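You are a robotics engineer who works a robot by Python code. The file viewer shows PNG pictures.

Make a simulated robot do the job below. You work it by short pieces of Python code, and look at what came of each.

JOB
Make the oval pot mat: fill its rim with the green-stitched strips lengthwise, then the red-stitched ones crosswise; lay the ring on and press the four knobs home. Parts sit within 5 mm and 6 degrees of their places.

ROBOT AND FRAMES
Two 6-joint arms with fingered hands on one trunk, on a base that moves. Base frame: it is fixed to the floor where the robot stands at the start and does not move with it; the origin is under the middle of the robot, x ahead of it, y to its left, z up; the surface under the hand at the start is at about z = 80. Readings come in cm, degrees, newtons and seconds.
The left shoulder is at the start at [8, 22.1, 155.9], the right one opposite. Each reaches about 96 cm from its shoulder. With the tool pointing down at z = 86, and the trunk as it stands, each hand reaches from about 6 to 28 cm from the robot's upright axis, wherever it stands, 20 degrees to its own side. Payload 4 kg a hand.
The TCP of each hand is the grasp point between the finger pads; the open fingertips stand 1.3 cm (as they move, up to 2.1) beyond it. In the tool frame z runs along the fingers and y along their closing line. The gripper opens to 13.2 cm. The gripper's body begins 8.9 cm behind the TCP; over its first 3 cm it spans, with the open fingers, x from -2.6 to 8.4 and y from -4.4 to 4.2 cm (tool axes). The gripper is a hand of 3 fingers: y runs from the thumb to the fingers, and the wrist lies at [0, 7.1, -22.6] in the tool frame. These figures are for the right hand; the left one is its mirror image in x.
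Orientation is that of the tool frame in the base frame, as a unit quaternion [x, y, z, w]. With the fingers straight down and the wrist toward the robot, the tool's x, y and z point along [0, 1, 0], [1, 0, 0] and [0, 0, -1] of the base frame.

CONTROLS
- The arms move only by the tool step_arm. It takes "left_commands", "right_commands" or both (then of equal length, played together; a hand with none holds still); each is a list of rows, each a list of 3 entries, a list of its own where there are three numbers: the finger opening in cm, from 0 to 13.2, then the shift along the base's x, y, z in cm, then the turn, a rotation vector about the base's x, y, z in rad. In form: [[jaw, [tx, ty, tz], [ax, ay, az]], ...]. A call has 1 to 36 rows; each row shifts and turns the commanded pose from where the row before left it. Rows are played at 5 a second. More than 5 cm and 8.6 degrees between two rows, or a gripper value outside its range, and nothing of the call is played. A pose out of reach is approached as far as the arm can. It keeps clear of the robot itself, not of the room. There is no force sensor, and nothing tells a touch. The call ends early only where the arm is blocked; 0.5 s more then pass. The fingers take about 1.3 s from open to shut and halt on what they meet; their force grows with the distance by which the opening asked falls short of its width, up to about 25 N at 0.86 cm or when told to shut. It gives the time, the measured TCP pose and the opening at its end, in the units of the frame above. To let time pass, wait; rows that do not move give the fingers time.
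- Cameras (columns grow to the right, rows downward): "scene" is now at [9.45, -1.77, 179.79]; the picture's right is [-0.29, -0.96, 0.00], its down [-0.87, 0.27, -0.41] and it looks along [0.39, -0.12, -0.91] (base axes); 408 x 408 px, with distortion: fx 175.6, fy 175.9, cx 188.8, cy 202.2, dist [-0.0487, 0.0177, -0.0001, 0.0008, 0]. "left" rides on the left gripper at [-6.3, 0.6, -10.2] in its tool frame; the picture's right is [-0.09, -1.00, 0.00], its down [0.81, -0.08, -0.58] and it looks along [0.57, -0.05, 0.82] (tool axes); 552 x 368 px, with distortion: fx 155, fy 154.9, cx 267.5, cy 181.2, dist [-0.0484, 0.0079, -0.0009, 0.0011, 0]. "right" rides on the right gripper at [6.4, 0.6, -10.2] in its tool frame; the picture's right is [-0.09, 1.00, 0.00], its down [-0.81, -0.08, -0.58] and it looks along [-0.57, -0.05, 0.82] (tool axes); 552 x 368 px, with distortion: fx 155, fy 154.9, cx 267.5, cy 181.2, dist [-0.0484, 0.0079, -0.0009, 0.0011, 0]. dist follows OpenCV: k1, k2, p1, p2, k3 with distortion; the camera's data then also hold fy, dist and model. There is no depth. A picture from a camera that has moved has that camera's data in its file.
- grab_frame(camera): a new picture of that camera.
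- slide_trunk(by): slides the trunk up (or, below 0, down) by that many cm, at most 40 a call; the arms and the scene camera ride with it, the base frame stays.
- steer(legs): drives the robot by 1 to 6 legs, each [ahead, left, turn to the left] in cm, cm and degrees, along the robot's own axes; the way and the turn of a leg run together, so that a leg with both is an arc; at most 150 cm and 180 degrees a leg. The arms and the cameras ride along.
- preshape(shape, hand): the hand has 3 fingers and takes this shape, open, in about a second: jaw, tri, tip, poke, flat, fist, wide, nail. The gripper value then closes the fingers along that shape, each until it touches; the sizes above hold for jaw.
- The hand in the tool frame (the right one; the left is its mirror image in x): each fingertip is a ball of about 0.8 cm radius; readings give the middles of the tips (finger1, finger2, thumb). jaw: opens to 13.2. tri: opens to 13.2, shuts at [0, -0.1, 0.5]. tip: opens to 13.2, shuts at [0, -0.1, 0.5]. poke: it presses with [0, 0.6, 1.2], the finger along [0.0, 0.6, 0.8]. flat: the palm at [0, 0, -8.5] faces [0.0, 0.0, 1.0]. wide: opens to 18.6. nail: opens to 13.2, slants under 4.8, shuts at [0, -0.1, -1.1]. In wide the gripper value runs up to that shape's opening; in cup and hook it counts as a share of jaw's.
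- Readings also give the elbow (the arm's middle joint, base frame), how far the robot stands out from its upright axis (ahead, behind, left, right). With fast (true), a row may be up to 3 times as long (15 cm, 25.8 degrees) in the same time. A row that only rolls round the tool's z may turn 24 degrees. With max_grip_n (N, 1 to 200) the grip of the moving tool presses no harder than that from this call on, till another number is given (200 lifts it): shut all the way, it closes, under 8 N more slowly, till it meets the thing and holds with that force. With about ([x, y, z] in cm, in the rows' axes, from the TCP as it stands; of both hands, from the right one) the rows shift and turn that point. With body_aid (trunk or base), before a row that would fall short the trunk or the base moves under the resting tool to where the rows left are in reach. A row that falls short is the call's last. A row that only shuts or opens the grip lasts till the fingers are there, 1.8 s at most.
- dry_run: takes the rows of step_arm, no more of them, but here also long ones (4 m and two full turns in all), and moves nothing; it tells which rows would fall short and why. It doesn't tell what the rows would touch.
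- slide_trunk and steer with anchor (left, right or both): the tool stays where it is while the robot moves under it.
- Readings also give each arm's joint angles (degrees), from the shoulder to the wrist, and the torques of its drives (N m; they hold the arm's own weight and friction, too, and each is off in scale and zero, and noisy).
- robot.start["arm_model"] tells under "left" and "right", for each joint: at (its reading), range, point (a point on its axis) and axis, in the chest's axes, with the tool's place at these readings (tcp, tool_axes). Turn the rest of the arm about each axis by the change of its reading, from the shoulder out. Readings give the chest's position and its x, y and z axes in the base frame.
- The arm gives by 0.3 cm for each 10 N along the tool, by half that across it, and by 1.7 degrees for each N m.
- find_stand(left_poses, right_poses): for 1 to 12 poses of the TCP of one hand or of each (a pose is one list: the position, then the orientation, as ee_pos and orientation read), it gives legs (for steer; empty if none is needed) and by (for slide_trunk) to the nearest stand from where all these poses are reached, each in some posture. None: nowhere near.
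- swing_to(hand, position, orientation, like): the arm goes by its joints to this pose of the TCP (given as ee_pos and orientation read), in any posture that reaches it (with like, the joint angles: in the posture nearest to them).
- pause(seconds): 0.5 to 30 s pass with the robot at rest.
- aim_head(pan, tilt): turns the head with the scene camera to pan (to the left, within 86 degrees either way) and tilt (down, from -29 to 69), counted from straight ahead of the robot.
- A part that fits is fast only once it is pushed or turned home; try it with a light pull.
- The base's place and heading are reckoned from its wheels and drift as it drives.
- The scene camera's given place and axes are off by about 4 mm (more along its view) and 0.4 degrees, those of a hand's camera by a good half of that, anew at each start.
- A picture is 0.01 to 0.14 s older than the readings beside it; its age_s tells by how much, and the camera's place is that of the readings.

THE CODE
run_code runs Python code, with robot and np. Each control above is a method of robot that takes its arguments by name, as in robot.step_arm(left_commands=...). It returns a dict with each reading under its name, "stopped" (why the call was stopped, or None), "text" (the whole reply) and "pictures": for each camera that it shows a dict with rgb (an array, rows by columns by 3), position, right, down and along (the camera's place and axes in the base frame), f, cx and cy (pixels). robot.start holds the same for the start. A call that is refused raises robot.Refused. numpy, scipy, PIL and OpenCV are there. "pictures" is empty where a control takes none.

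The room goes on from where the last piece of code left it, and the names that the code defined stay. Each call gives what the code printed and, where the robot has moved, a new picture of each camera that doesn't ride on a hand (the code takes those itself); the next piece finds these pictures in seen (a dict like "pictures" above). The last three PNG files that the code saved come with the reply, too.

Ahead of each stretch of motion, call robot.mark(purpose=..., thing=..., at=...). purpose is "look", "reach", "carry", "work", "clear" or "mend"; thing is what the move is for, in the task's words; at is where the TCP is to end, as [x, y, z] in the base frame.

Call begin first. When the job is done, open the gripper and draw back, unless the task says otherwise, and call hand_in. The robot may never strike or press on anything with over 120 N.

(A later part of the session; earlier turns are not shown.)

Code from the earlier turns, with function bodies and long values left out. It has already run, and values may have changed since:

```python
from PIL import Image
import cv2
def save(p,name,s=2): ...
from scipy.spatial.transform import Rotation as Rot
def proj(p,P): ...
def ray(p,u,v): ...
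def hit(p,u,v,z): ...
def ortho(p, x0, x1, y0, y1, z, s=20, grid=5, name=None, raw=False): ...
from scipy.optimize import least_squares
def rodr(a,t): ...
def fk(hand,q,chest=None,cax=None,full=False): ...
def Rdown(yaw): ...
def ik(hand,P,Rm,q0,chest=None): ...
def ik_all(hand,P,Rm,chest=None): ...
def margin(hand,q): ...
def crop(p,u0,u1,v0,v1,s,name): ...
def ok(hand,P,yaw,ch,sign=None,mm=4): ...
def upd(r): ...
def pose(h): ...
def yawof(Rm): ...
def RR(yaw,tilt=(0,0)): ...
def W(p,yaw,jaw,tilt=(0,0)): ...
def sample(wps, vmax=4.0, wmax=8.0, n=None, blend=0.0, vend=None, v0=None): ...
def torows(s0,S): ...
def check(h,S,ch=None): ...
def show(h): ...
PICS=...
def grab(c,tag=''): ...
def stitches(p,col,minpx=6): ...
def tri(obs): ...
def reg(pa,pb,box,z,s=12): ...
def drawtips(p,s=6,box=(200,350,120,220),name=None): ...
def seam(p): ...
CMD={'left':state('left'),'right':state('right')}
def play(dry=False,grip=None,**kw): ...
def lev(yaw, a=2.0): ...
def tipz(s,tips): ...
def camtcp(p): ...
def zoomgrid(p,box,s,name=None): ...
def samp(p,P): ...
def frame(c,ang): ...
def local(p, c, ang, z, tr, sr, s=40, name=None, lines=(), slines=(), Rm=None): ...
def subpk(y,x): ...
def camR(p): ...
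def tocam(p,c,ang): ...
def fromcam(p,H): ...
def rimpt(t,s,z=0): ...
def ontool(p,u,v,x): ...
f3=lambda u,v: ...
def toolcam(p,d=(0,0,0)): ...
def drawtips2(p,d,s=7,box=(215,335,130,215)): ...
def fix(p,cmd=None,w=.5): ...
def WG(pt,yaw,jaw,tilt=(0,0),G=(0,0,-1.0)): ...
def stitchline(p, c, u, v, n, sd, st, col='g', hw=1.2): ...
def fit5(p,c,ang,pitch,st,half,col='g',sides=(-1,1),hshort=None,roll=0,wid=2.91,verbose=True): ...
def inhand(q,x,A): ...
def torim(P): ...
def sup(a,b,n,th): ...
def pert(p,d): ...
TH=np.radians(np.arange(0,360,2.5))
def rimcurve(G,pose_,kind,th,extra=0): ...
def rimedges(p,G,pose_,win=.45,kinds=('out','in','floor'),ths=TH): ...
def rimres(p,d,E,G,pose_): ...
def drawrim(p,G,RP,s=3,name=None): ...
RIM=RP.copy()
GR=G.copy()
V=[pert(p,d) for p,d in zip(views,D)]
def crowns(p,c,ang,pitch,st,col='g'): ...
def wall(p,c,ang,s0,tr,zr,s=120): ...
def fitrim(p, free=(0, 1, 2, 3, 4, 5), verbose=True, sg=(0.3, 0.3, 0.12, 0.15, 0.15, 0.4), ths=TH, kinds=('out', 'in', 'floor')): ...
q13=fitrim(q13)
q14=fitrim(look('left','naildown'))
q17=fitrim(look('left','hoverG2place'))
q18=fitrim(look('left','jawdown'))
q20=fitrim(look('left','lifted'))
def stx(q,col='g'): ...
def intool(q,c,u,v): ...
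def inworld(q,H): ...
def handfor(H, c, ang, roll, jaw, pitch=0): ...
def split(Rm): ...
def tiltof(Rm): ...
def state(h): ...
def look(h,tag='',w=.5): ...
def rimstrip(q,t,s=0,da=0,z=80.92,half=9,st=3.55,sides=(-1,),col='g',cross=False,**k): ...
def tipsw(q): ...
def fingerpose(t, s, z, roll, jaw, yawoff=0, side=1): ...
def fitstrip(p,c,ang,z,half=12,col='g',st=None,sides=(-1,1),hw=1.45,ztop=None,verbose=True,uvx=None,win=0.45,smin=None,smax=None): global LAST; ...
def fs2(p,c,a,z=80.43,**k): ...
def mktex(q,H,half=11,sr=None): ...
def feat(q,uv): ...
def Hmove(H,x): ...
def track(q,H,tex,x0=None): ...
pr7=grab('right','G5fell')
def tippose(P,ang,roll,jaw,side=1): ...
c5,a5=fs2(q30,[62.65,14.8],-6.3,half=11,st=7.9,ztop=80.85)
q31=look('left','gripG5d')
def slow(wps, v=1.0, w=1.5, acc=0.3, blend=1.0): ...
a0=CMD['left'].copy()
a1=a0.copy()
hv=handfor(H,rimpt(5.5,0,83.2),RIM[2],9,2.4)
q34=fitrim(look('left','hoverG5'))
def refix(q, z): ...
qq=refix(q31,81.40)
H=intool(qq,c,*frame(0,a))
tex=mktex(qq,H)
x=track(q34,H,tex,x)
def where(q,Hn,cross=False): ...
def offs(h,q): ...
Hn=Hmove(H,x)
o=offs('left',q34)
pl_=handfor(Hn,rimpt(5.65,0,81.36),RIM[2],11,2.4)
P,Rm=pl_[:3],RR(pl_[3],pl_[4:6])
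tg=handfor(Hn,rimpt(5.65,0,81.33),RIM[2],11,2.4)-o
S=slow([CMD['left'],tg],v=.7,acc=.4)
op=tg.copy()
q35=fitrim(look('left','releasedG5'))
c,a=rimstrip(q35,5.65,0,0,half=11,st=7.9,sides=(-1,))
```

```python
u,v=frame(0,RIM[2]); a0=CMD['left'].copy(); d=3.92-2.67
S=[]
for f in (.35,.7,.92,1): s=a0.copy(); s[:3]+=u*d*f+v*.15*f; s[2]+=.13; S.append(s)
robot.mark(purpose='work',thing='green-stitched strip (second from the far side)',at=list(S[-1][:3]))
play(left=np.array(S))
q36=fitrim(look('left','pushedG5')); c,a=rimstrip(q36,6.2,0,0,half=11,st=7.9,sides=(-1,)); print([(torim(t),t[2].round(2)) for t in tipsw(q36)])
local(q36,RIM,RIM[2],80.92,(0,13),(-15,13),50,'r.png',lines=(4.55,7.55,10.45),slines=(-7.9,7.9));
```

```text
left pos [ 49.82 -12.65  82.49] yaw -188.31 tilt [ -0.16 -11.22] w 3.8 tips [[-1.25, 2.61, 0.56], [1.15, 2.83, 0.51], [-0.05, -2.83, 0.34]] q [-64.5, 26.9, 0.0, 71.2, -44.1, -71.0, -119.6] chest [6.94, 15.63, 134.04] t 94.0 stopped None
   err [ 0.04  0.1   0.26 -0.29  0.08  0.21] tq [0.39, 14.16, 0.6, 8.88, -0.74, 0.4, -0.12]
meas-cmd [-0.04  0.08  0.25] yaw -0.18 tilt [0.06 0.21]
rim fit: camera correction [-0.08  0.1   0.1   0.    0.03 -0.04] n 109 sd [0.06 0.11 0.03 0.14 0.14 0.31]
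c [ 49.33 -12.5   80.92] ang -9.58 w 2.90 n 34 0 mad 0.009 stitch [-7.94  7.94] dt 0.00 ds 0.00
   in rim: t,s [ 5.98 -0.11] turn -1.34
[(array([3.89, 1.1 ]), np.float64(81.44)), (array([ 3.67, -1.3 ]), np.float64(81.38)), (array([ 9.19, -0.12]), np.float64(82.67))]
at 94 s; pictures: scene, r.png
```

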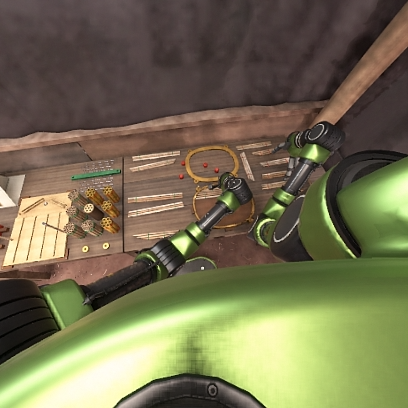

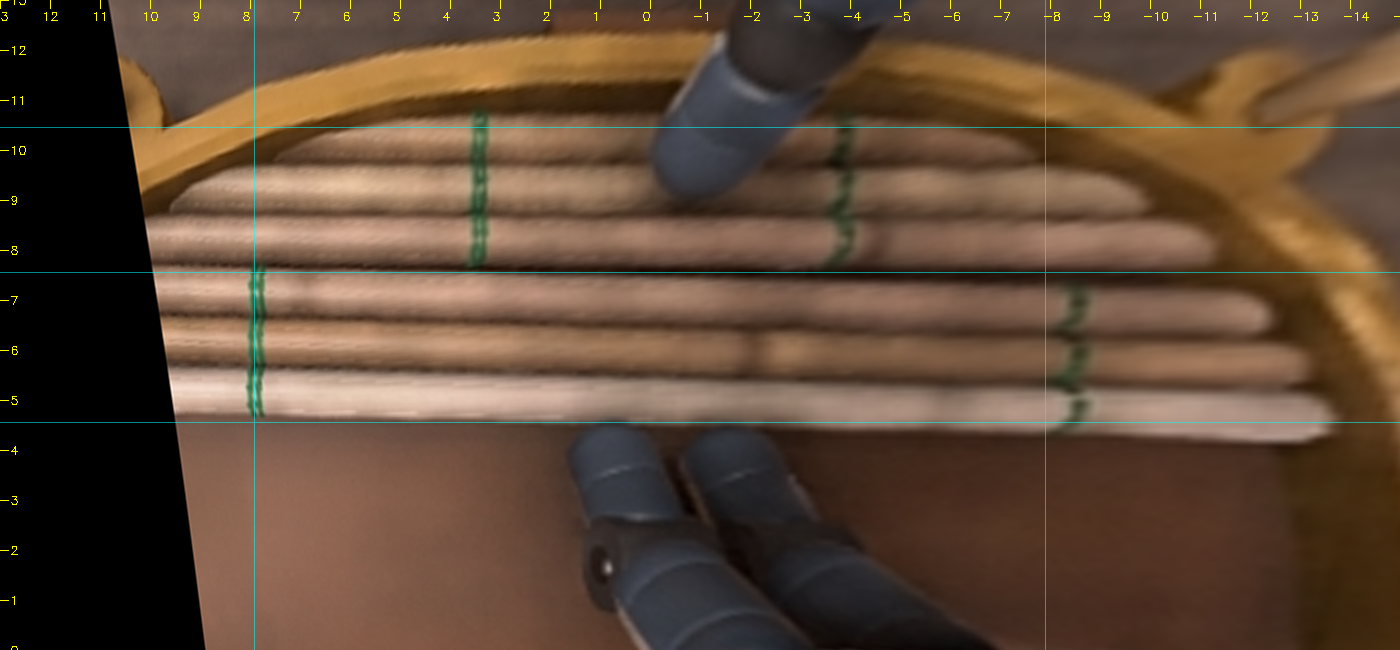

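```python
a0=CMD['left'].copy(); a1=a0.copy(); a1[:3]+=.27*u-.2*v
a2=a1.copy(); a2[:3]+=-.3*u+[0,0,1.2]
cG3=np.array([51.2,19.8]); aG3=-5.5
up=W([50,-9,86.6],-187.5,4.0,(0,-5)); hv=W([*cG3,85.5],aG3-180,4.0); g=W([*cG3,81.45],aG3-180,4.0)
play(left=np.array([a1]))
q37=fitrim(look('left','pushedG5b')); c,a=rimstrip(q37,6.2,0,0,half=11,st=7.9,sides=(-1,))
robot.mark(purpose='reach',thing='green-stitched strip (third from the far side)',at=list(g[:3]))
S=np.vstack([a2,sample([a2,up,hv,g],vmax=4.2,blend=3)]); S[:,6]=3.8; check('left',S); play(left=S)
q38=look('left','downG3'); c3,a3=fs2(q38,cG3,aG3,half=12,st=9.07,ztop=80.85); print(q38['tcp'][0])
local(q38,c3,a3,80.8,(-6,6),(-15,11),50,'r.png',lines=(-1.45,1.45),slines=(-9.07,0,9.07));
```

```text
left pos [ 49.95 -12.81  82.42] yaw -188.15 tilt [ -0.06 -11.14] w 3.79 tips [[-1.16, 2.82, 0.48], [1.18, 2.73, 0.64], [-0.05, -2.83, 0.34]] q [-64.4, 27.4, 0.0, 70.3, -44.1, -70.7, -119.6] chest [6.95, 15.63, 134.04] t 94.6 stopped None
   err [-0.07  0.17  0.19 -0.13  0.18  0.28] tq [0.13, 15.28, -0.08, 9.46, -0.74, 0.82, -0.05]
meas-cmd [-0.09  0.1   0.23] yaw -0.18 tilt [0.14 0.29]
rim fit: camera correction [-0.06  0.11  0.1   0.01  0.02 -0.02] n 107 sd [0.06 0.11 0.03 0.14 0.14 0.31]
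c [ 49.53 -12.54  80.92] ang -8.65 w 2.90 n 34 0 mad 0.006 stitch [-7.92  7.92] dt -0.00 ds 0.00
   in rim: t,s [ 6.19 -0.13] turn -0.40
left margin 16 elbow min 71 q5 -81..-71 q6 -156..-120 maxstep 8
left pos [51.33 19.88 81.73] yaw -185.59 tilt [ 0.08 -0.08] w 3.79 tips [[-1.19, 2.73, 0.53], [1.17, 2.73, 0.52], [-0.05, -2.83, 0.34]] q [-30.7, -5.0, 0.0, 114.9, -16.6, -73.2, -155.4] chest [6.83, 15.69, 133.95] t 97.6 stopped None
   err [ 0.13  0.08  0.28 -0.09  0.08 -0.08] tq [0.47, 5.53, 0.76, 9.41, -0.38, 0.69, -0.2]
meas-cmd [0.03 0.05 0.37] yaw -0.11 tilt [ 0.06 -0.08]
c [50.93 19.92 80.43] ang -5.74 w 2.88 n 39 42 mad 0.009 stitch [-9.05  9.05] dt 0.00 ds 0.00
[51.21623318 19.82554885 81.63334222]
at 98 s; pictures: scene, r.png
```

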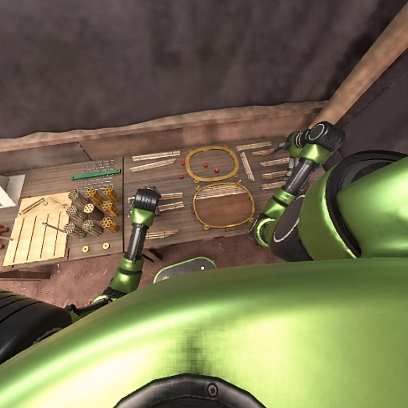

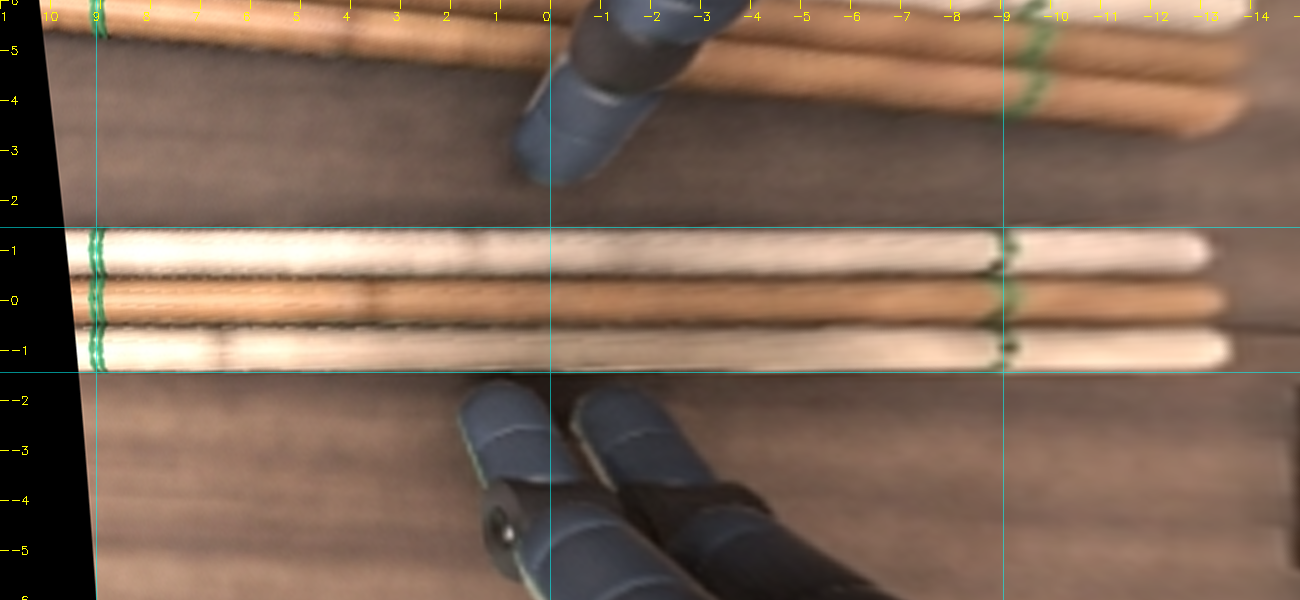

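```python
ZC=81.40   # TCP height at which the jaw tips touch the table
def rebase(h,q,z=None):
    P=q['tcp'][0].copy()
    if z is not None: P[2]=z
    CMD[h][:3]=P; y,t=split(q['tcp'][1]); CMD[h][3]+=.6*(y-CMD[h][3]); CMD[h][4:6]+=.6*(t-CMD[h][4:6])
def grasp(h,c,a,st,F,half=11,col='g',sides=(-1,1),yaw=None,press=.14,hw=1.45):
    g=W([c[0],c[1],ZC-press],a-180 if yaw is None else yaw,CMD[h][6]); c_=g.copy(); c_[6]=2.4
    m=g.copy(); m[2]=ZC+.08
    play(**{h:np.array([m,g,c_])},grip=F)
    q=refix(look(h,'grip'),ZC); cc,aa=fs2(q,c,a,half=half,st=st,ztop=80.85,col=col,sides=sides,hw=hw); H=intool(q,cc,*frame(0,aa)); print('centre in tool',H[0].round(2),'turn in tool %.2f'%(aa-180-split(q['tcp'][1])[0]))
    return q,H,mktex(q,H,half)
rebase('left',q38,81.68)
q39,H,tex=grasp('left',c3,a3,9.07,4.5,half=12)
robot.mark(purpose='carry',thing='green-stitched strip (third from the far side)',at=list(rimpt(3,0,82.3)))
a0=CMD['left'].copy(); a1=a0.copy(); a1[2]=84.3; a2=a1.copy(); a2[:3]+=[-.4,-3,.1]
S=slow([a0,a1,a2],v=.9,acc=.34,blend=.9); play(left=S); q40=look('left','liftG3'); x=track(q40,H,tex)
```

```text
left pos [50.78 20.03 81.39] yaw -185.59 tilt [ 0.08 -0.08] w 2.86 tips [[-1.21, 2.13, 0.44], [1.26, 2.2, 0.53], [0.0, -2.13, 0.26]] q [-30.8, -5.7, 0.0, 114.9, -16.7, -72.6, -155.2] chest [6.93, 15.72, 133.87] t 99.1 stopped None
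   err [-0.15  0.11  0.13  0.15  0.08 -0.08] tq [-0.03, 6.24, 0.5, 7.6, -0.4, 0.45, -0.28]
meas-cmd [-0.12  0.06  0.15] yaw 0.16 tilt [ 0.04 -0.1 ]
c [50.84 19.86 80.43] ang -6.37 w 2.92 n 36 38 mad 0.008 stitch [-9.16  9.16] dt 0.00 ds 0.00
centre in tool [0.09 0.02 0.97] turn in tool -0.79
left pos [50.51 17.09 84.39] yaw -185.59 tilt [ 0.08 -0.08] w 2.86 tips [[-1.21, 2.13, 0.44], [1.26, 2.2, 0.53], [0.0, -2.13, 0.26]] q [-35.3, -2.4, 0.0, 116.7, -19.1, -78.7, -152.6] chest [7.01, 15.73, 133.92] t 101.4 stopped None
   err [-0.02  0.17 -0.01  0.15  0.08 -0.08] tq [-0.49, 7.57, 1.19, 10.19, -0.45, 0.47, -0.08]
meas-cmd [-0.08  0.11 -0.  ] yaw 0.16 tilt [ 0.05 -0.07]
in hand: across 0.00 along -0.00 up 0.00 pitch -0.0 roll 0.1 turn -0.1  rms 0.024
at 101 s; pictures: scene
```

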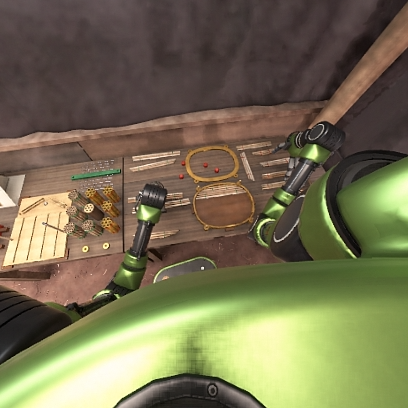

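```python
KN=np.radians(np.arange(0,90.1,3.75)); DEV=np.zeros(len(KN))
def fold(th): return np.arctan2(np.abs(np.sin(th)),np.abs(np.cos(th)))
def rimcurve(G,pose_,kind,th,extra=0):
    a,b,n,w,zt,zf,ch=G; t,s,nx,ny=sup(a,b,n,th); off={'out':w,'in':0,'floor':0}[kind]+extra+np.interp(fold(th),KN,DEV); z={'out':zt,'in':zt-ch,'floor':zf}[kind]
    u,v=frame(0,pose_[2]); off=np.asarray(off)
    P=np.array([pose_[0],pose_[1],z])+(t+off*nx)[...,None]*u+(s+off*ny)[...,None]*v
    return P,nx[...,None]*u+ny[...,None]*v
views=[V[0],V[1],V[2],V[3],q13,q14,q17,q18,q20,V[4],V[6],V[7]]
D=np.zeros((len(views),6)); G=GR.copy(); RP=RIM.copy(); TH2=np.radians(np.arange(0,360,1.5))
for it in range(2):
    Es=[rimedges(pert(p,d),G,RP,.3,ths=TH2) for p,d in zip(views,D)]
    Es=[[(k,th,Rot.from_rotvec(np.radians(d[3:6])).as_matrix().T@r,ds) for k,th,r,ds in E] for E,d in zip(Es,D)]
    def res(x):
        global DEV
        G=x[:7];RP=x[7:10];DEV=x[10:10+len(KN)];D=x[10+len(KN):].reshape(-1,6)
        r=np.concatenate([rimres(p,d,E,G,RP) for p,d,E in zip(views,D,Es)])*1.5; r=np.sign(r)*np.sqrt(np.log1p(r*r))*.6
        sg=np.array([[.06]*3+[.12]*3]*10+[[.15]*3+[.2]*3]*2)
        return np.r_[r,(D/sg).ravel(),(G[6]-.2)/.1,DEV/.15,(G[:3]-GR[:3])/.01]
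    r=least_squares(res,np.r_[G,RP,DEV,D.ravel()]); res(r.x); G=r.x[:7];RP=r.x[7:10];D=r.x[10+len(KN):].reshape(-1,6)
    print(G.round(2),RP.round(2)); print(DEV.round(2))
print(D.round(2)); GR=G.copy(); RIM=RP.copy()
th=np.radians(np.arange(0,90.1,.5)); Pw=np.array([torim(x) for x in rimcurve(GR,RIM,'in',th)[0]])
for t in (0,1.5,3,4.5,6,7.5,9): print(t,np.interp(t,Pw[::-1,0],Pw[::-1,1]).round(2),end='; ')
for s in (0,1.5,4.5,7.5,10.5,12): print(s,np.interp(s,Pw[:,1],Pw[:,0]).round(2),end='; ')
```

```text
[10.63 13.6   2.56  0.73 82.19 80.51  0.18] [ 43.44 -11.52  -8.21]
[ 0.01  0.   -0.01  0.01  0.   -0.02 -0.01  0.02 -0.02 -0.02  0.03 -0.02
 -0.01  0.04 -0.03  0.01  0.04 -0.05  0.01  0.03 -0.03  0.04  0.01  0.01
  0.02]
[10.63 13.6   2.56  0.73 82.19 80.52  0.18] [ 43.44 -11.52  -8.19]
[ 0.01  0.   -0.01  0.   -0.   -0.02 -0.01  0.02 -0.02 -0.02  0.03 -0.02
 -0.01  0.05 -0.03  0.01  0.04 -0.05  0.01  0.02 -0.03  0.04  0.01  0.02
  0.02]
[[-0.01  0.02 -0.01  0.06 -0.03  0.  ]
 [ 0.01 -0.    0.    0.04 -0.01  0.  ]
 [ 0.   -0.01  0.01  0.02 -0.03  0.  ]
 [-0.01 -0.01 -0.01 -0.   -0.03  0.02]
 [ 0.01  0.01  0.    0.03 -0.01 -0.01]
 [ 0.   -0.    0.01  0.04 -0.03 -0.  ]
 [-0.    0.    0.    0.03 -0.02  0.01]
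 [ 0.    0.01  0.    0.03 -0.02  0.01]
 [ 0.   -0.    0.    0.04 -0.02 -0.  ]
 [ 0.   -0.01 -0.02  0.02 -0.03  0.  ]
 [-0.03  0.   -0.02 -0.04 -0.02 -0.04]
 [-0.02 -0.01  0.07  0.02 -0.03  0.  ]]
0 13.62; 1.5 13.58; 3 13.41; 4.5 13.03; 6 12.22; 7.5 11.09; 9 8.98; 0 10.64; 1.5 10.61; 4.5 10.38; 7.5 9.69; 10.5 7.98; 12 6.41;
at 101 s; pictures: none, as the robot has not moved
```

```python
rebase('left',q40)
hv=handfor(H,rimpt(2.6,0,83.05),RIM[2],10,2.4); a0=CMD['left'].copy()
S=slow([a0,hv],v=1.05,acc=.3); print(len(S)); check('left',S); play(left=S)
q41=fitrim(look('left','hoverG3')); x=track(q41,H,tex,x); Hn=Hmove(H,x); where(q41,Hn); o=offs('left',q41); print(o.round(2)); save(q41,'l.png',2)
```

```text
31
left margin 19 elbow min 80 q5 -79..-76 q6 -153..-120 maxstep 2
left pos [ 45.83 -11.76  84.17] yaw -187.65 tilt [-1.23 -9.92] w 2.68 tips [[-1.17, 1.84, 0.41], [1.26, 2.03, 0.33], [0.04, -1.89, 0.16]] q [-67.2, 23.0, 0.0, 80.5, -42.7, -76.8, -120.4] chest [7.03, 15.7, 133.98] t 108.3 stopped None
   err [-0.05  0.01  0.16 -0.25  0.15  0.08] tq [0.53, 13.71, 0.14, 9.64, -0.65, 0.43, -0.09]
meas-cmd [-0.01 -0.04  0.14] yaw -0.22 tilt [0.1  0.08]
rim fit: camera correction [-0.01  0.03  0.07 -0.   -0.01  0.02] n 170 sd [0.06 0.09 0.02 0.14 0.14 0.25]
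in hand: across -0.06 along 0.05 up -2.39 pitch -0.5 roll 9.8 turn 0.1  rms 0.062
held part: t,s [2.94 0.06] z 80.82 turn -0.14 roll 0.1 pitch -0.4
[-0.01  0.01  0.14 -0.2   0.1   0.07  0.  ]
at 108 s; pictures: scene, l.png
```

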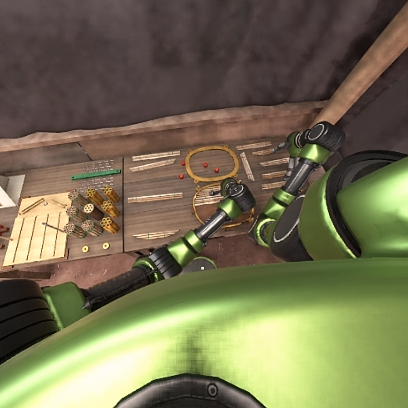

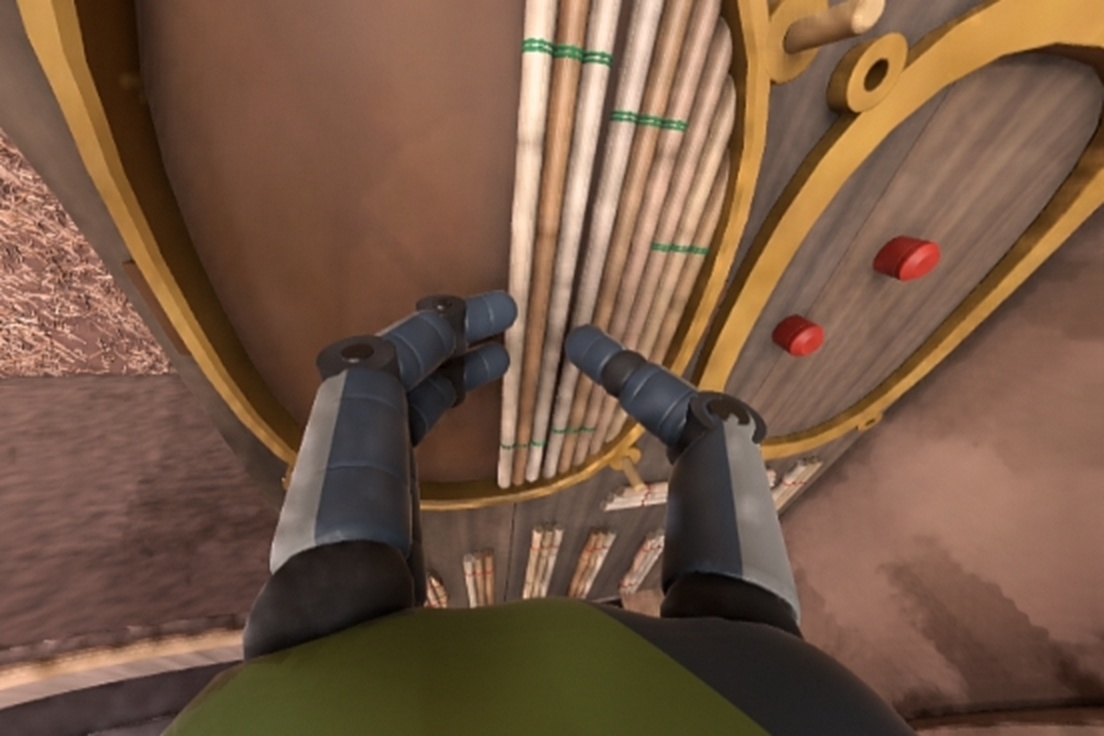

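```python
rebase('left',q41)
a=fingerpose(0.15,0,82.5,11,3.8); b=fingerpose(0.3,0,81.42,11,3.8); c_=fingerpose(1.05,0,81.42,11,3.8)
robot.mark(purpose='work',thing='green-stitched strip (third from the far side)',at=list(c_[:3]))
play(left=np.vstack([a,(a+b)/2,b,(b+c_)/2,c_]))
q42=fitrim(look('left','pushedG3')); c,a=rimstrip(q42,3.2,0,0,half=12,st=9.1,sides=(-1,)); print([(torim(t),t[2].round(2)) for t in tipsw(q42)])
local(q42,RIM,RIM[2],80.92,(-3,13),(-15,13),50,'r.png',lines=(1.55,4.55,7.55,10.45),slines=(-9.1,9.1));
```

```text
left pos [ 46.98 -12.05  82.23] yaw -188.06 tilt [ -1.56 -10.62] w 3.66 tips [[-1.23, 2.66, 0.55], [1.07, 2.65, 0.46], [-0.05, -2.83, 0.36]] q [-66.5, 23.2, 0.0, 76.9, -43.6, -73.1, -118.7] chest [7.01, 15.7, 133.98] t 110.0 stopped None
   err [-0.   -0.02 -0.21  0.13  0.01  0.26] tq [0.71, 13.5, 0.94, 9.83, -0.74, 0.39, -0.23]
meas-cmd [-0.1  -0.02 -0.15] yaw 0.15 tilt [-0.05  0.18]
rim fit: camera correction [-0.06  0.02  0.04 -0.   -0.    0.04] n 149 sd [0.06 0.1  0.02 0.14 0.14 0.27]
c [ 46.58 -11.92  80.92] ang -8.20 w 2.90 n 36 0 mad 0.013 stitch [-9.15  9.15] dt 0.00 ds 0.00
   in rim: t,s [3.17 0.05] turn -0.00
[(array([0.96, 1.22]), np.float64(81.36)), (array([ 0.96, -1.08]), np.float64(81.45)), (array([6.32, 0.06]), np.float64(82.58))]
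at 110 s; pictures: scene, r.png
```

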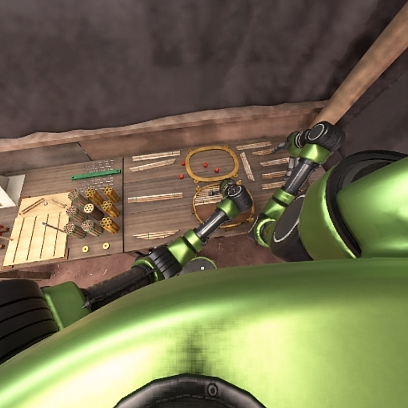

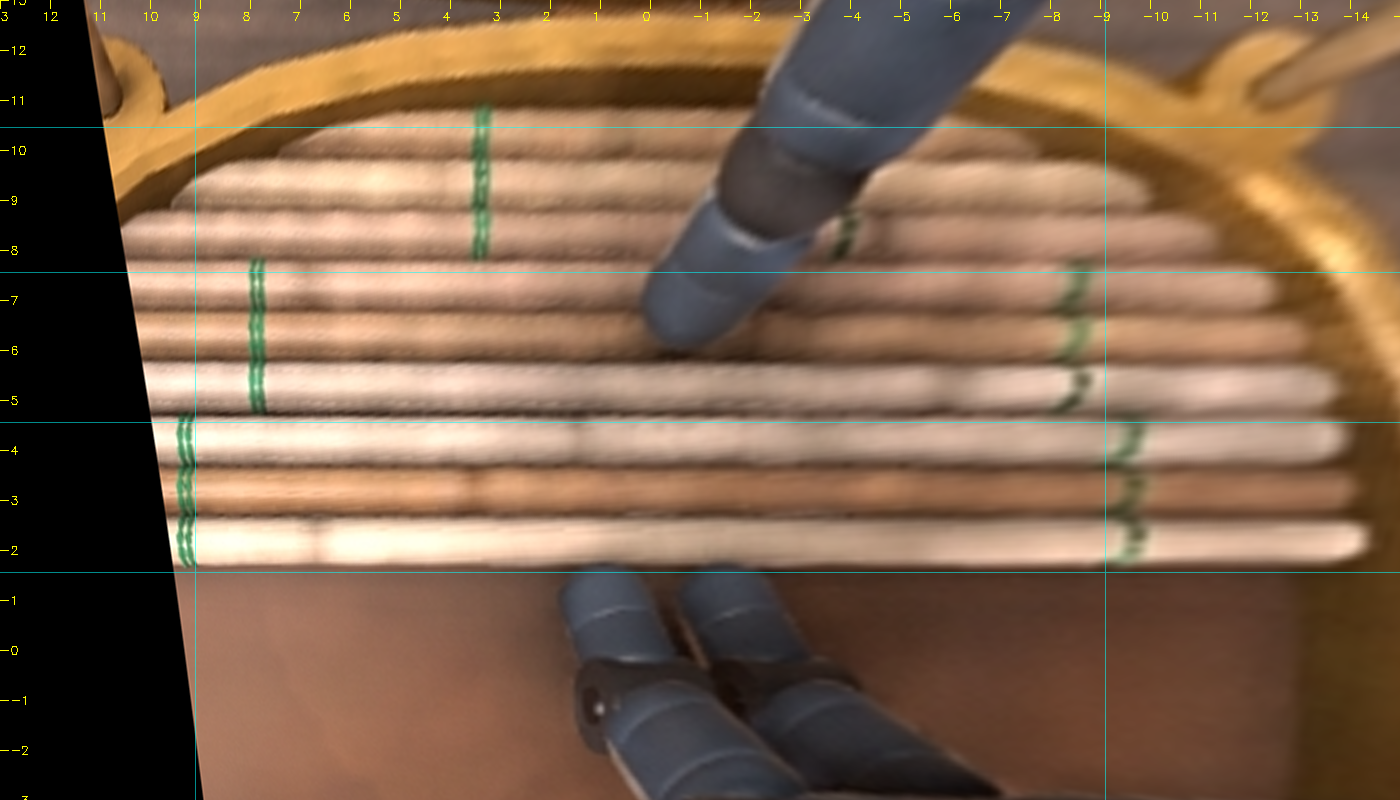

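```python
def goto_strip(h,c,yaw,thing,back,zup=86.6,jaw=3.9,via=None,dry=False,z=81.55):
    a0=CMD[h].copy(); a1=a0.copy(); a1[:3]+=np.array(back)+[0,0,1.0]
    hv=W([c[0],c[1],85.3],yaw,jaw); g=W([c[0],c[1],z],yaw,jaw)
    d=hv[:3]-a1[:3]; f=min(.3,4/np.linalg.norm(d[:2])); up=a1+(hv-a1)*f; up[2]=zup; up[4:6]=a1[4:6]*.5; up[6]=jaw
    S=np.vstack([a1,sample([a1,up]+([] if via is None else via)+[hv,g],vmax=4.2,blend=3)]); S[1:,6]=jaw; S[0,6]=a0[6]
    if abs(a0[6]-jaw)<.3: S[:,6]=a0[6]
    if dry: return play(dry=True,**{h:S})
    robot.mark(purpose='reach',thing=thing,at=[float(x) for x in g[:3]])
    assert check(h,S); play(**{h:S})
rebase('left',q42); u,v=frame(0,RIM[2])
goto_strip('left',[38.4,22.55],-190.5,'green-stitched strip (near edge piece)',-.3*u)
q43=look('left','downG1'); c1,a1_=fs2(q43,[38.4,22.55],-10.5,half=9,st=3.54,ztop=80.85,sides=(1,)); print(q43['tcp'][0],q43['meas'])
local(q43,c1,a1_,80.8,(-6,6),(-15,11),50,'r.png',lines=(-1.45,1.45),slines=(-3.54,0,3.54));
```

```text
left margin 13 elbow min 78 q5 -85..-71 q6 -152..-120 maxstep 10
left pos [38.51 22.48 81.47] yaw -190.46 tilt [0.09 0.07] w 3.71 tips [[-1.23, 2.66, 0.55], [1.07, 2.65, 0.46], [-0.05, -2.83, 0.36]] q [-40.0, -24.3, 0.0, 130.4, -19.6, -71.0, -150.0] chest [6.96, 15.72, 133.96] t 113.0 stopped None
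   err [ 0.11 -0.07 -0.08  0.04  0.09  0.07] tq [-0.57, 0.79, 0.61, 9.15, -0.54, 0.6, -0.1]
meas-cmd [ 0.15 -0.1  -0.09] yaw 0.01 tilt [0.04 0.01]
c [38.38 22.47 80.43] ang -10.60 w 2.90 n 0 35 mad 0.009 stitch [-3.55  3.55] dt 0.00 ds 0.00
[38.47520703 22.50076573 81.5064474 ] [38.55041406 22.45153145 81.4628948 ]
at 113 s; pictures: scene, r.png
```

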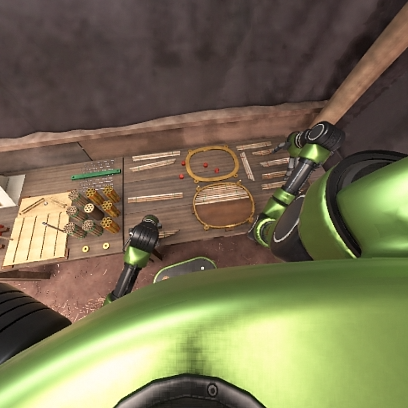

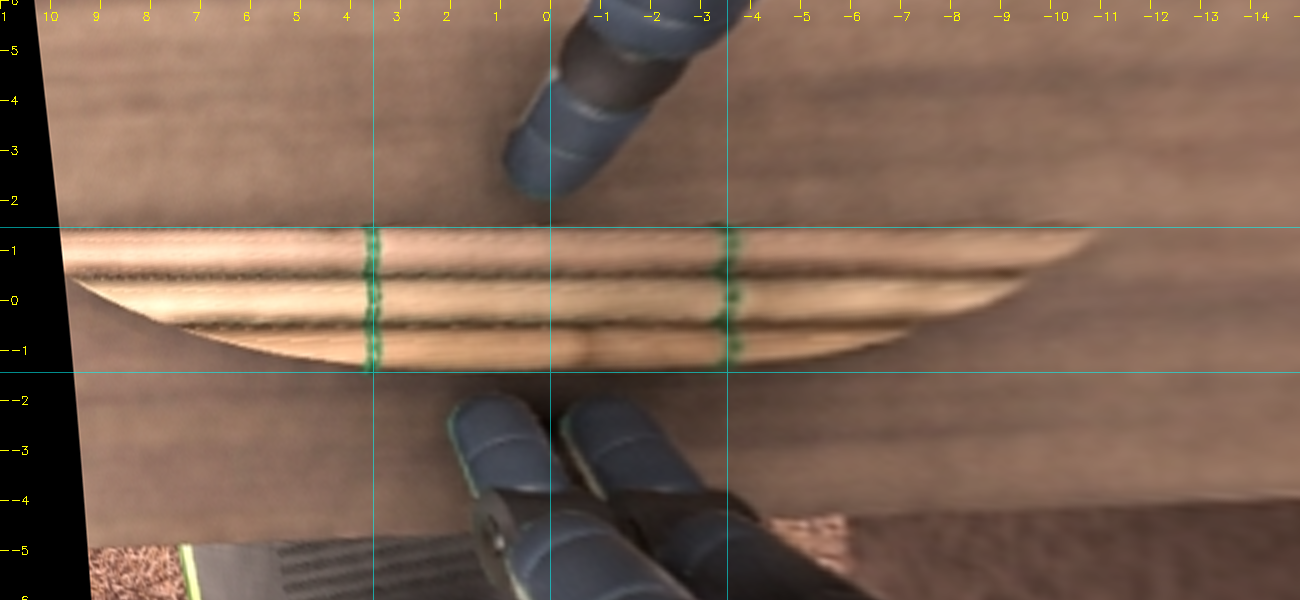

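```python
rebase('left',q43,81.5)
q44,H,tex=grasp('left',c1,a1_,3.54,2.7,half=9,sides=(1,)); tex=mktex(q44,H,6)
robot.mark(purpose='carry',thing='green-stitched strip (near edge piece)',at=list(rimpt(-9,0,82.8)))
a0=CMD['left'].copy(); a1=a0.copy(); a1[2]=82.7; a2=handfor(H,rimpt(-8.2,29,82.4),-9.8,0,2.4)
S=slow([a0,a1,a2],v=.9,acc=.3,blend=.7); print(len(S)); play(left=S); q45=look('left','liftG1'); x=track(q45,H,tex)
```

```text
left pos [38.48 22.5  81.47] yaw -190.39 tilt [-0.01 -0.16] w 3.04 tips [[-1.19, 2.14, 0.42], [1.24, 2.23, 0.5], [0.0, -2.24, 0.35]] q [-40.4, -24.4, 0.0, 130.3, -20.0, -70.7, -149.4] chest [6.95, 15.72, 133.96] t 114.2 stopped None
   err [ 0.1   0.03  0.21  0.21 -0.01 -0.16] tq [-0.56, -0.29, 0.21, 6.66, -0.28, -0.2, -0.09]
meas-cmd [0.12 0.04 0.21] yaw 0.23 tilt [-0.03 -0.22]
c [38.43 22.62 80.43] ang -10.42 w 2.90 n 0 32 mad 0.013 stitch [-3.53  3.53] dt -0.00 ds -0.00
centre in tool [-0.13  0.03  0.97] turn in tool -0.06
9
left pos [39.55 18.13 83.36] yaw -189.82 tilt [ 0.05 -0.41] w 2.96 tips [[-1.19, 2.14, 0.42], [1.24, 2.23, 0.5], [0.02, -2.2, 0.42]] q [-46.5, -17.7, 0.0, 128.9, -23.4, -77.8, -145.3] chest [6.97, 15.7, 133.96] t 116.4 stopped None
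   err [ 0.09 -0.09 -0.01 -0.07  0.07 -0.19] tq [-0.48, 2.77, 0.53, 9.34, -0.6, 0.4, -0.11]
meas-cmd [ 0.05 -0.12  0.04] yaw -0.1 tilt [-0.  -0.2]
in hand: across -0.03 along 0.00 up 0.02 pitch 0.0 roll 0.3 turn 0.0  rms 0.029
at 116 s; pictures: scene
```

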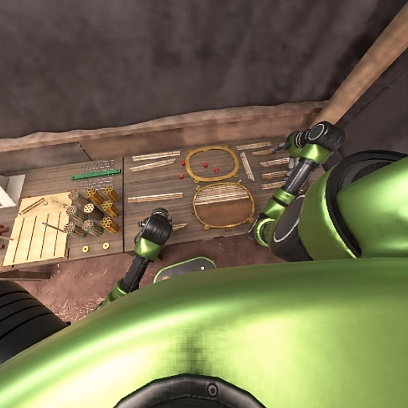

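```python
rebase('left',q45)
a0=CMD['left'].copy(); a1=handfor(H,rimpt(-6.6,24.5,83.1),RIM[2],0,2.4); a2=handfor(H,rimpt(-6.2,9,83.1),RIM[2],0,2.4); hv=handfor(H,rimpt(-8.6,0,83.0),RIM[2],-3,2.4)
S=slow([a0,a1,a2,hv],v=1.05,acc=.25,blend=4); print(len(S)); check('left',S); play(left=S)
q46=fitrim(look('left','hoverG1')); x=track(q46,H,tex,x); Hn=Hmove(H,x); where(q46,Hn); o=offs('left',q46); print(o.round(2)); save(q46,'l.png',2)
```

```text
32
left margin 19 elbow min 89 q5 -90..-78 q6 -146..-121 maxstep 2
left pos [ 35.3  -10.34  83.96] yaw -188.11 tilt [0.42 2.49] w 2.24 tips [[-1.21, 2.0, 0.56], [1.18, 2.08, 0.66], [0.04, -2.13, 0.48]] q [-73.2, 18.8, 0.0, 89.7, -33.5, -90.3, -120.8] chest [6.88, 15.68, 134.05] t 123.2 stopped None
   err [ 0.31  0.09 -0.01  0.03  0.01 -0.26] tq [0.01, 12.51, 0.51, 9.64, -0.61, 0.12, -0.15]
meas-cmd [0.22 0.1  0.  ] yaw 0.01 tilt [-0.02 -0.24]
rim fit: camera correction [ 0.34  0.15  0.1   0.15 -0.07 -0.8 ] n 127 sd [0.06 0.11 0.05 0.13 0.14 0.32]
in hand: across 1.37 along 7.28 up -8.63 pitch 47.5 roll -86.1 turn -44.4  rms 0.151
held part: t,s [-7.2   7.58] z 74.41 turn 2.17 roll 31.5 pitch 58.4
[ 0.37  0.23  0.08 -0.78  0.17 -0.32  0.  ]
at 123 s; pictures: scene, l.png
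```

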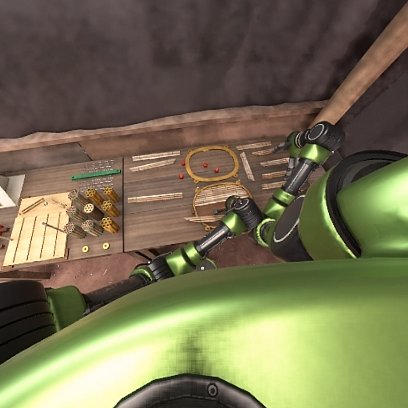

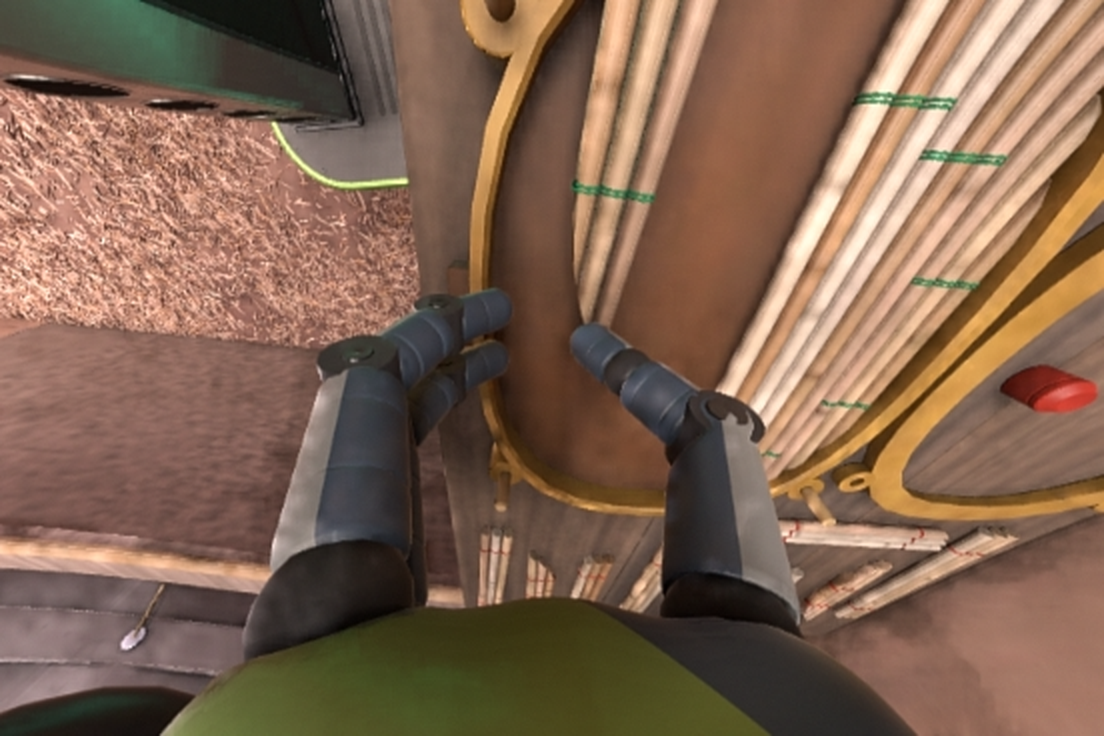

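```python
pr8=grab('right','G1fell')
a=crop(pr7,240,370,160,280,6,None); b=crop(pr8,240,370,160,280,6,None); Image.fromarray(np.hstack([a,b])).save('r.png')
q=fix(PICS[-2],CMD['left'],0)
im=local(q,RIM,RIM[2],82.19,(-14,14),(-16,14),45,None); 
for kind,col in(('out',(0,255,255)),('in',(255,0,255))):
    for P in rimcurve(GR,RIM,kind,TH)[0]:
        t,s=torim(P); cv2.circle(im,(int((14-s)*45),int((14-t)*45)),1,col,-1)
Image.fromarray(im).save('l.png')
ps6=grab('scene','G1fell'); crop(ps6,150,280,130,250,8,'s.png');
```

```text
at 123 s; pictures: r.png, l.png, s.png
```

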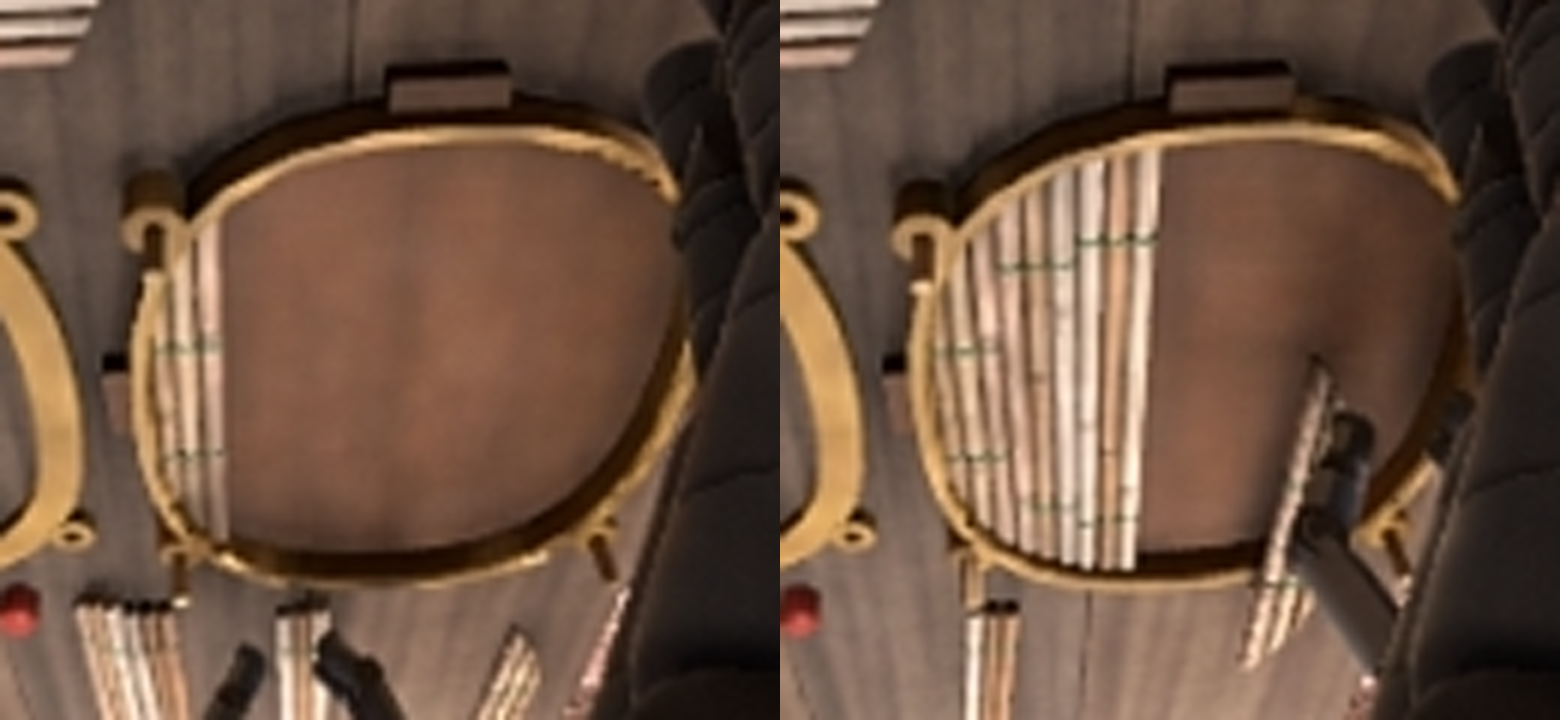

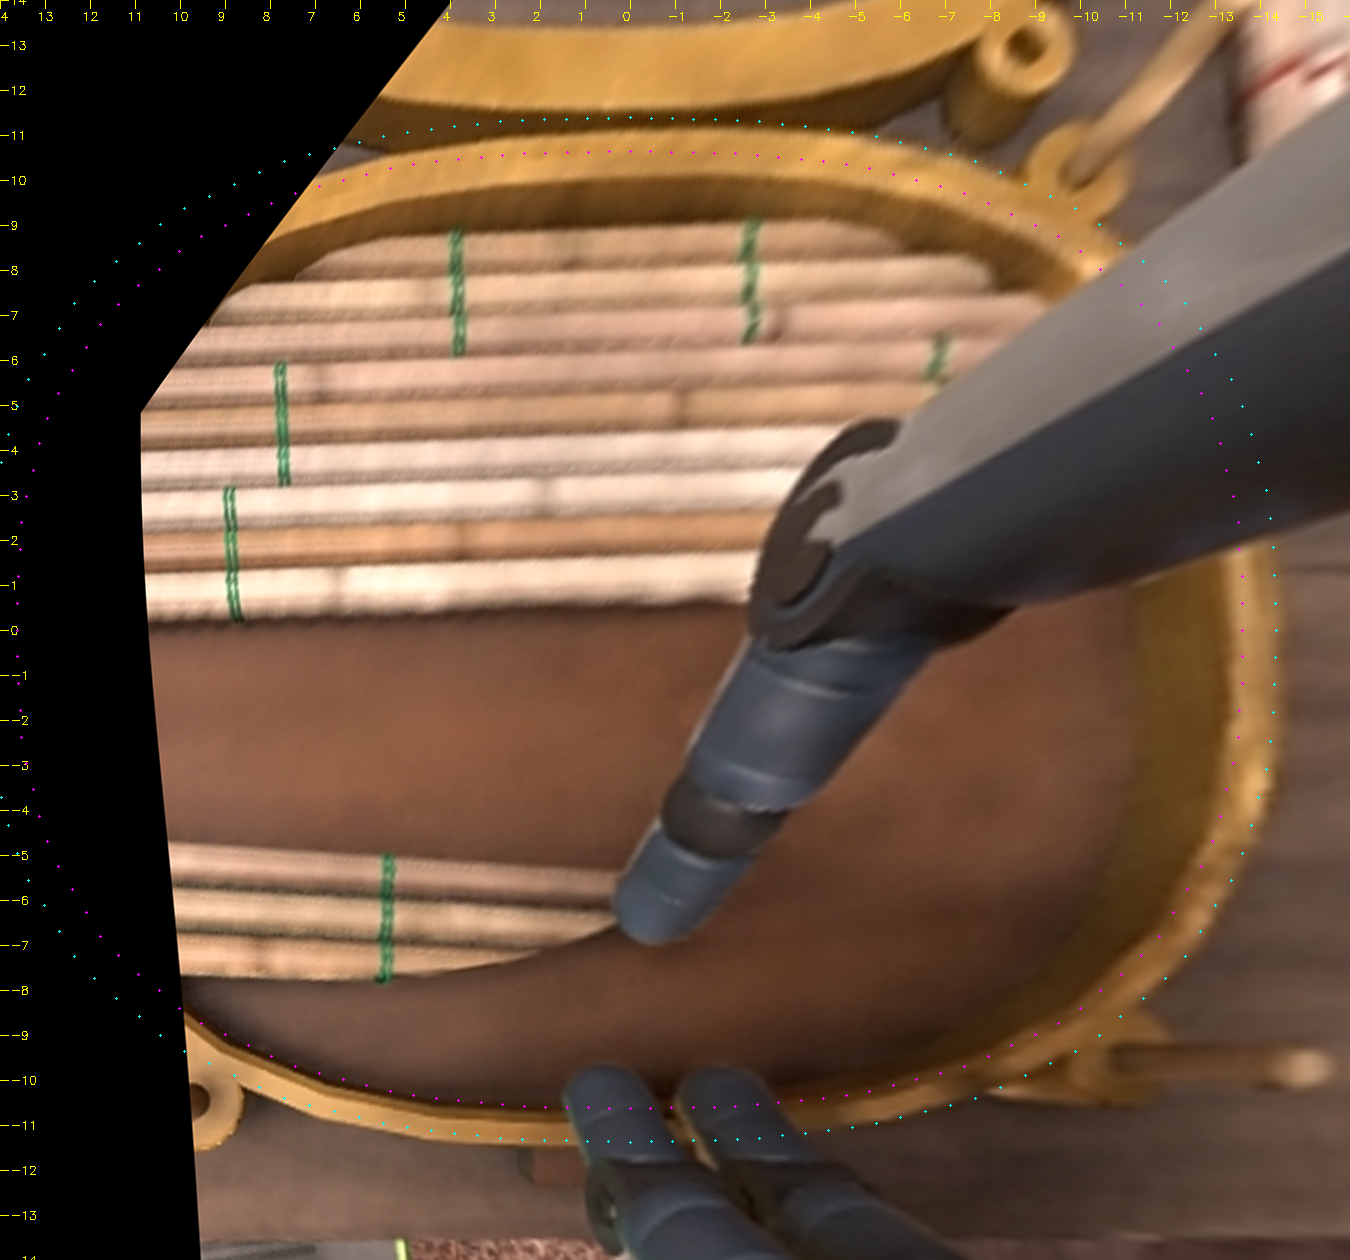

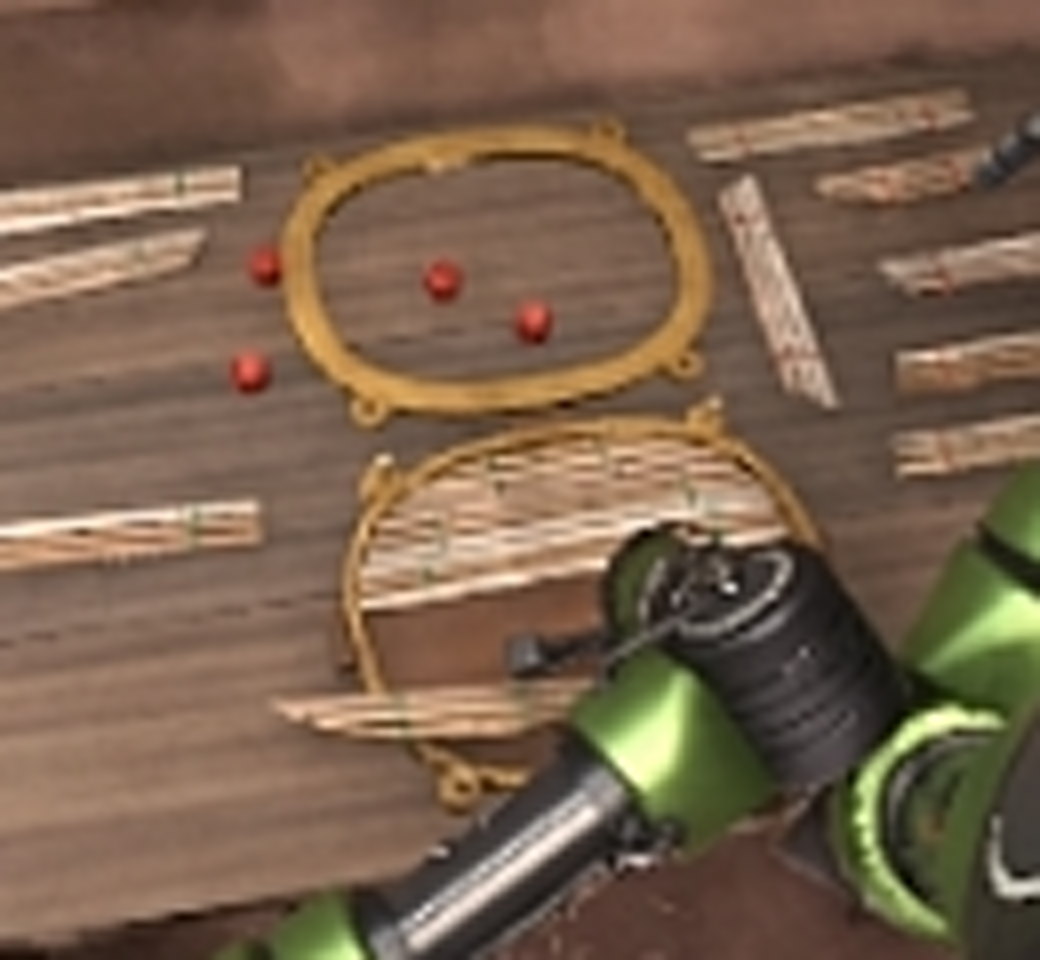

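```python
def fitrim(p,verbose=True,kinds=('out','in'),win=.5,store=True,start=None):
    # the rim's place as this picture sees it; height and lean of the camera are corrected too
    global RIM
    x=np.r_[RIM if start is None else start,0,0,0]; x0=x.copy()
    dd=lambda x: np.array([0,0,x[3],x[4],x[5],0])
    for it in range(4):
        E=rimedges(pert(p,dd(x)),GR,x[:3],win if it<2 else .3,kinds=kinds); Rm=Rot.from_rotvec(np.radians(dd(x)[3:6])).as_matrix()
        E=[(k,th,Rm.T@r,ds) for k,th,r,ds in E]
        def res(x):
            r=rimres(p,dd(x),E,GR,x[:3])*1.3; return np.r_[np.sign(r)*np.sqrt(np.log1p(r*r))*.8,(x-x0)/[.6,.6,3,.12,.12,.12]]
        r=least_squares(res,x); x=r.x
    d=dd(x); sd=np.sqrt(np.diag(np.linalg.inv(r.jac.T@r.jac)))
    if verbose: print('rim',x[:3].round(2),'moved',(x[:3]-RIM).round(2),'cam dz, lean',x[3:].round(2),'n',len(E),'sd',sd[:4].round(2),'mad %.2f'%np.median(np.abs(r.fun)))
    if store: RIM=x[:3].copy()
    q=pert(p,d); P,Rm=p['tcp']; dR=Rot.from_rotvec(np.radians(d[3:6])).as_matrix()
    q['tcp']=(q['position']+dR@(P-p['position']),dR@Rm); q['rim']=x[:3].copy(); return q
def rimview(q,z=None,tr=(-14,14),sr=(-16,14),s=45,name='l.png'):
    im=local(q,RIM,RIM[2],GR[4] if z is None else z,tr,sr,s,None)
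    for kind,col in(('out',(0,255,255)),('in',(255,0,255))):
        for P in rimcurve(GR,RIM,kind,TH)[0]:
            t,ss=torim(P); cv2.circle(im,(int((sr[1]-ss)*s),int((tr[1]-t)*s)),1,col,-1)
    if name: Image.fromarray(im).save(name)
    return im
q46=fitrim(fix([p for p in PICS if p['tag']=='hoverG1'][-1],CMD['left'],.3),start=RIM+[0,0,2.2]); rimview(q46)
rimstrip(q46,3.17,0,0,half=12,st=9.15,sides=(-1,),smin=0)
u,v=frame(0,RIM[2]-6); v=np.cos(np.radians(6.5))*v+np.array([0,0,np.sin(np.radians(6.5))])
c,a=fs2(q46,rimpt(-5.7,9)[:2],RIM[2]-6,z=82.15,half=8,st=3.54,sides=(1,),uvx=(u,v),smax=1); print(torim(c),a-RIM[2])
fitrim(fix(pr8),store=False); fitrim(fix(pr7),store=False,start=RIM-[0,0,2.2]);
```

```text
rim [ 43.25 -11.78  -5.61] moved [-0.19 -0.26  2.58] cam dz, lean [ 0.11  0.   -0.04] n 105 sd [0.04 0.08 0.39 0.04] mad 0.11
c [ 46.6  -12.07  80.92] ang -5.02 w 2.90 n 23 0 mad 0.036 stitch [ nan 9.15] dt 0.04 ds 0.00
   in rim: t,s [3.36 0.04] turn 0.59
c [38.49 -1.81 82.15] ang -8.40 w 2.90 n 0 17 mad 0.008 stitch [-3.54   nan] dt 0.02 ds -0.00
[-5.71  9.46] -2.7843933240006775
rim [ 43.69 -11.92  -4.98] moved [ 0.44 -0.13  0.63] cam dz, lean [ 0.03  0.01 -0.  ] n 50 sd [0.08 0.1  1.34 0.11] mad 0.18
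rim [ 43.73 -11.81  -7.87] moved [ 0.48 -0.03 -2.25] cam dz, lean [ 0.01 -0.    0.  ] n 58 sd [0.08 0.1  1.26 0.11] mad 0.21
at 123 s; pictures: l.png
```

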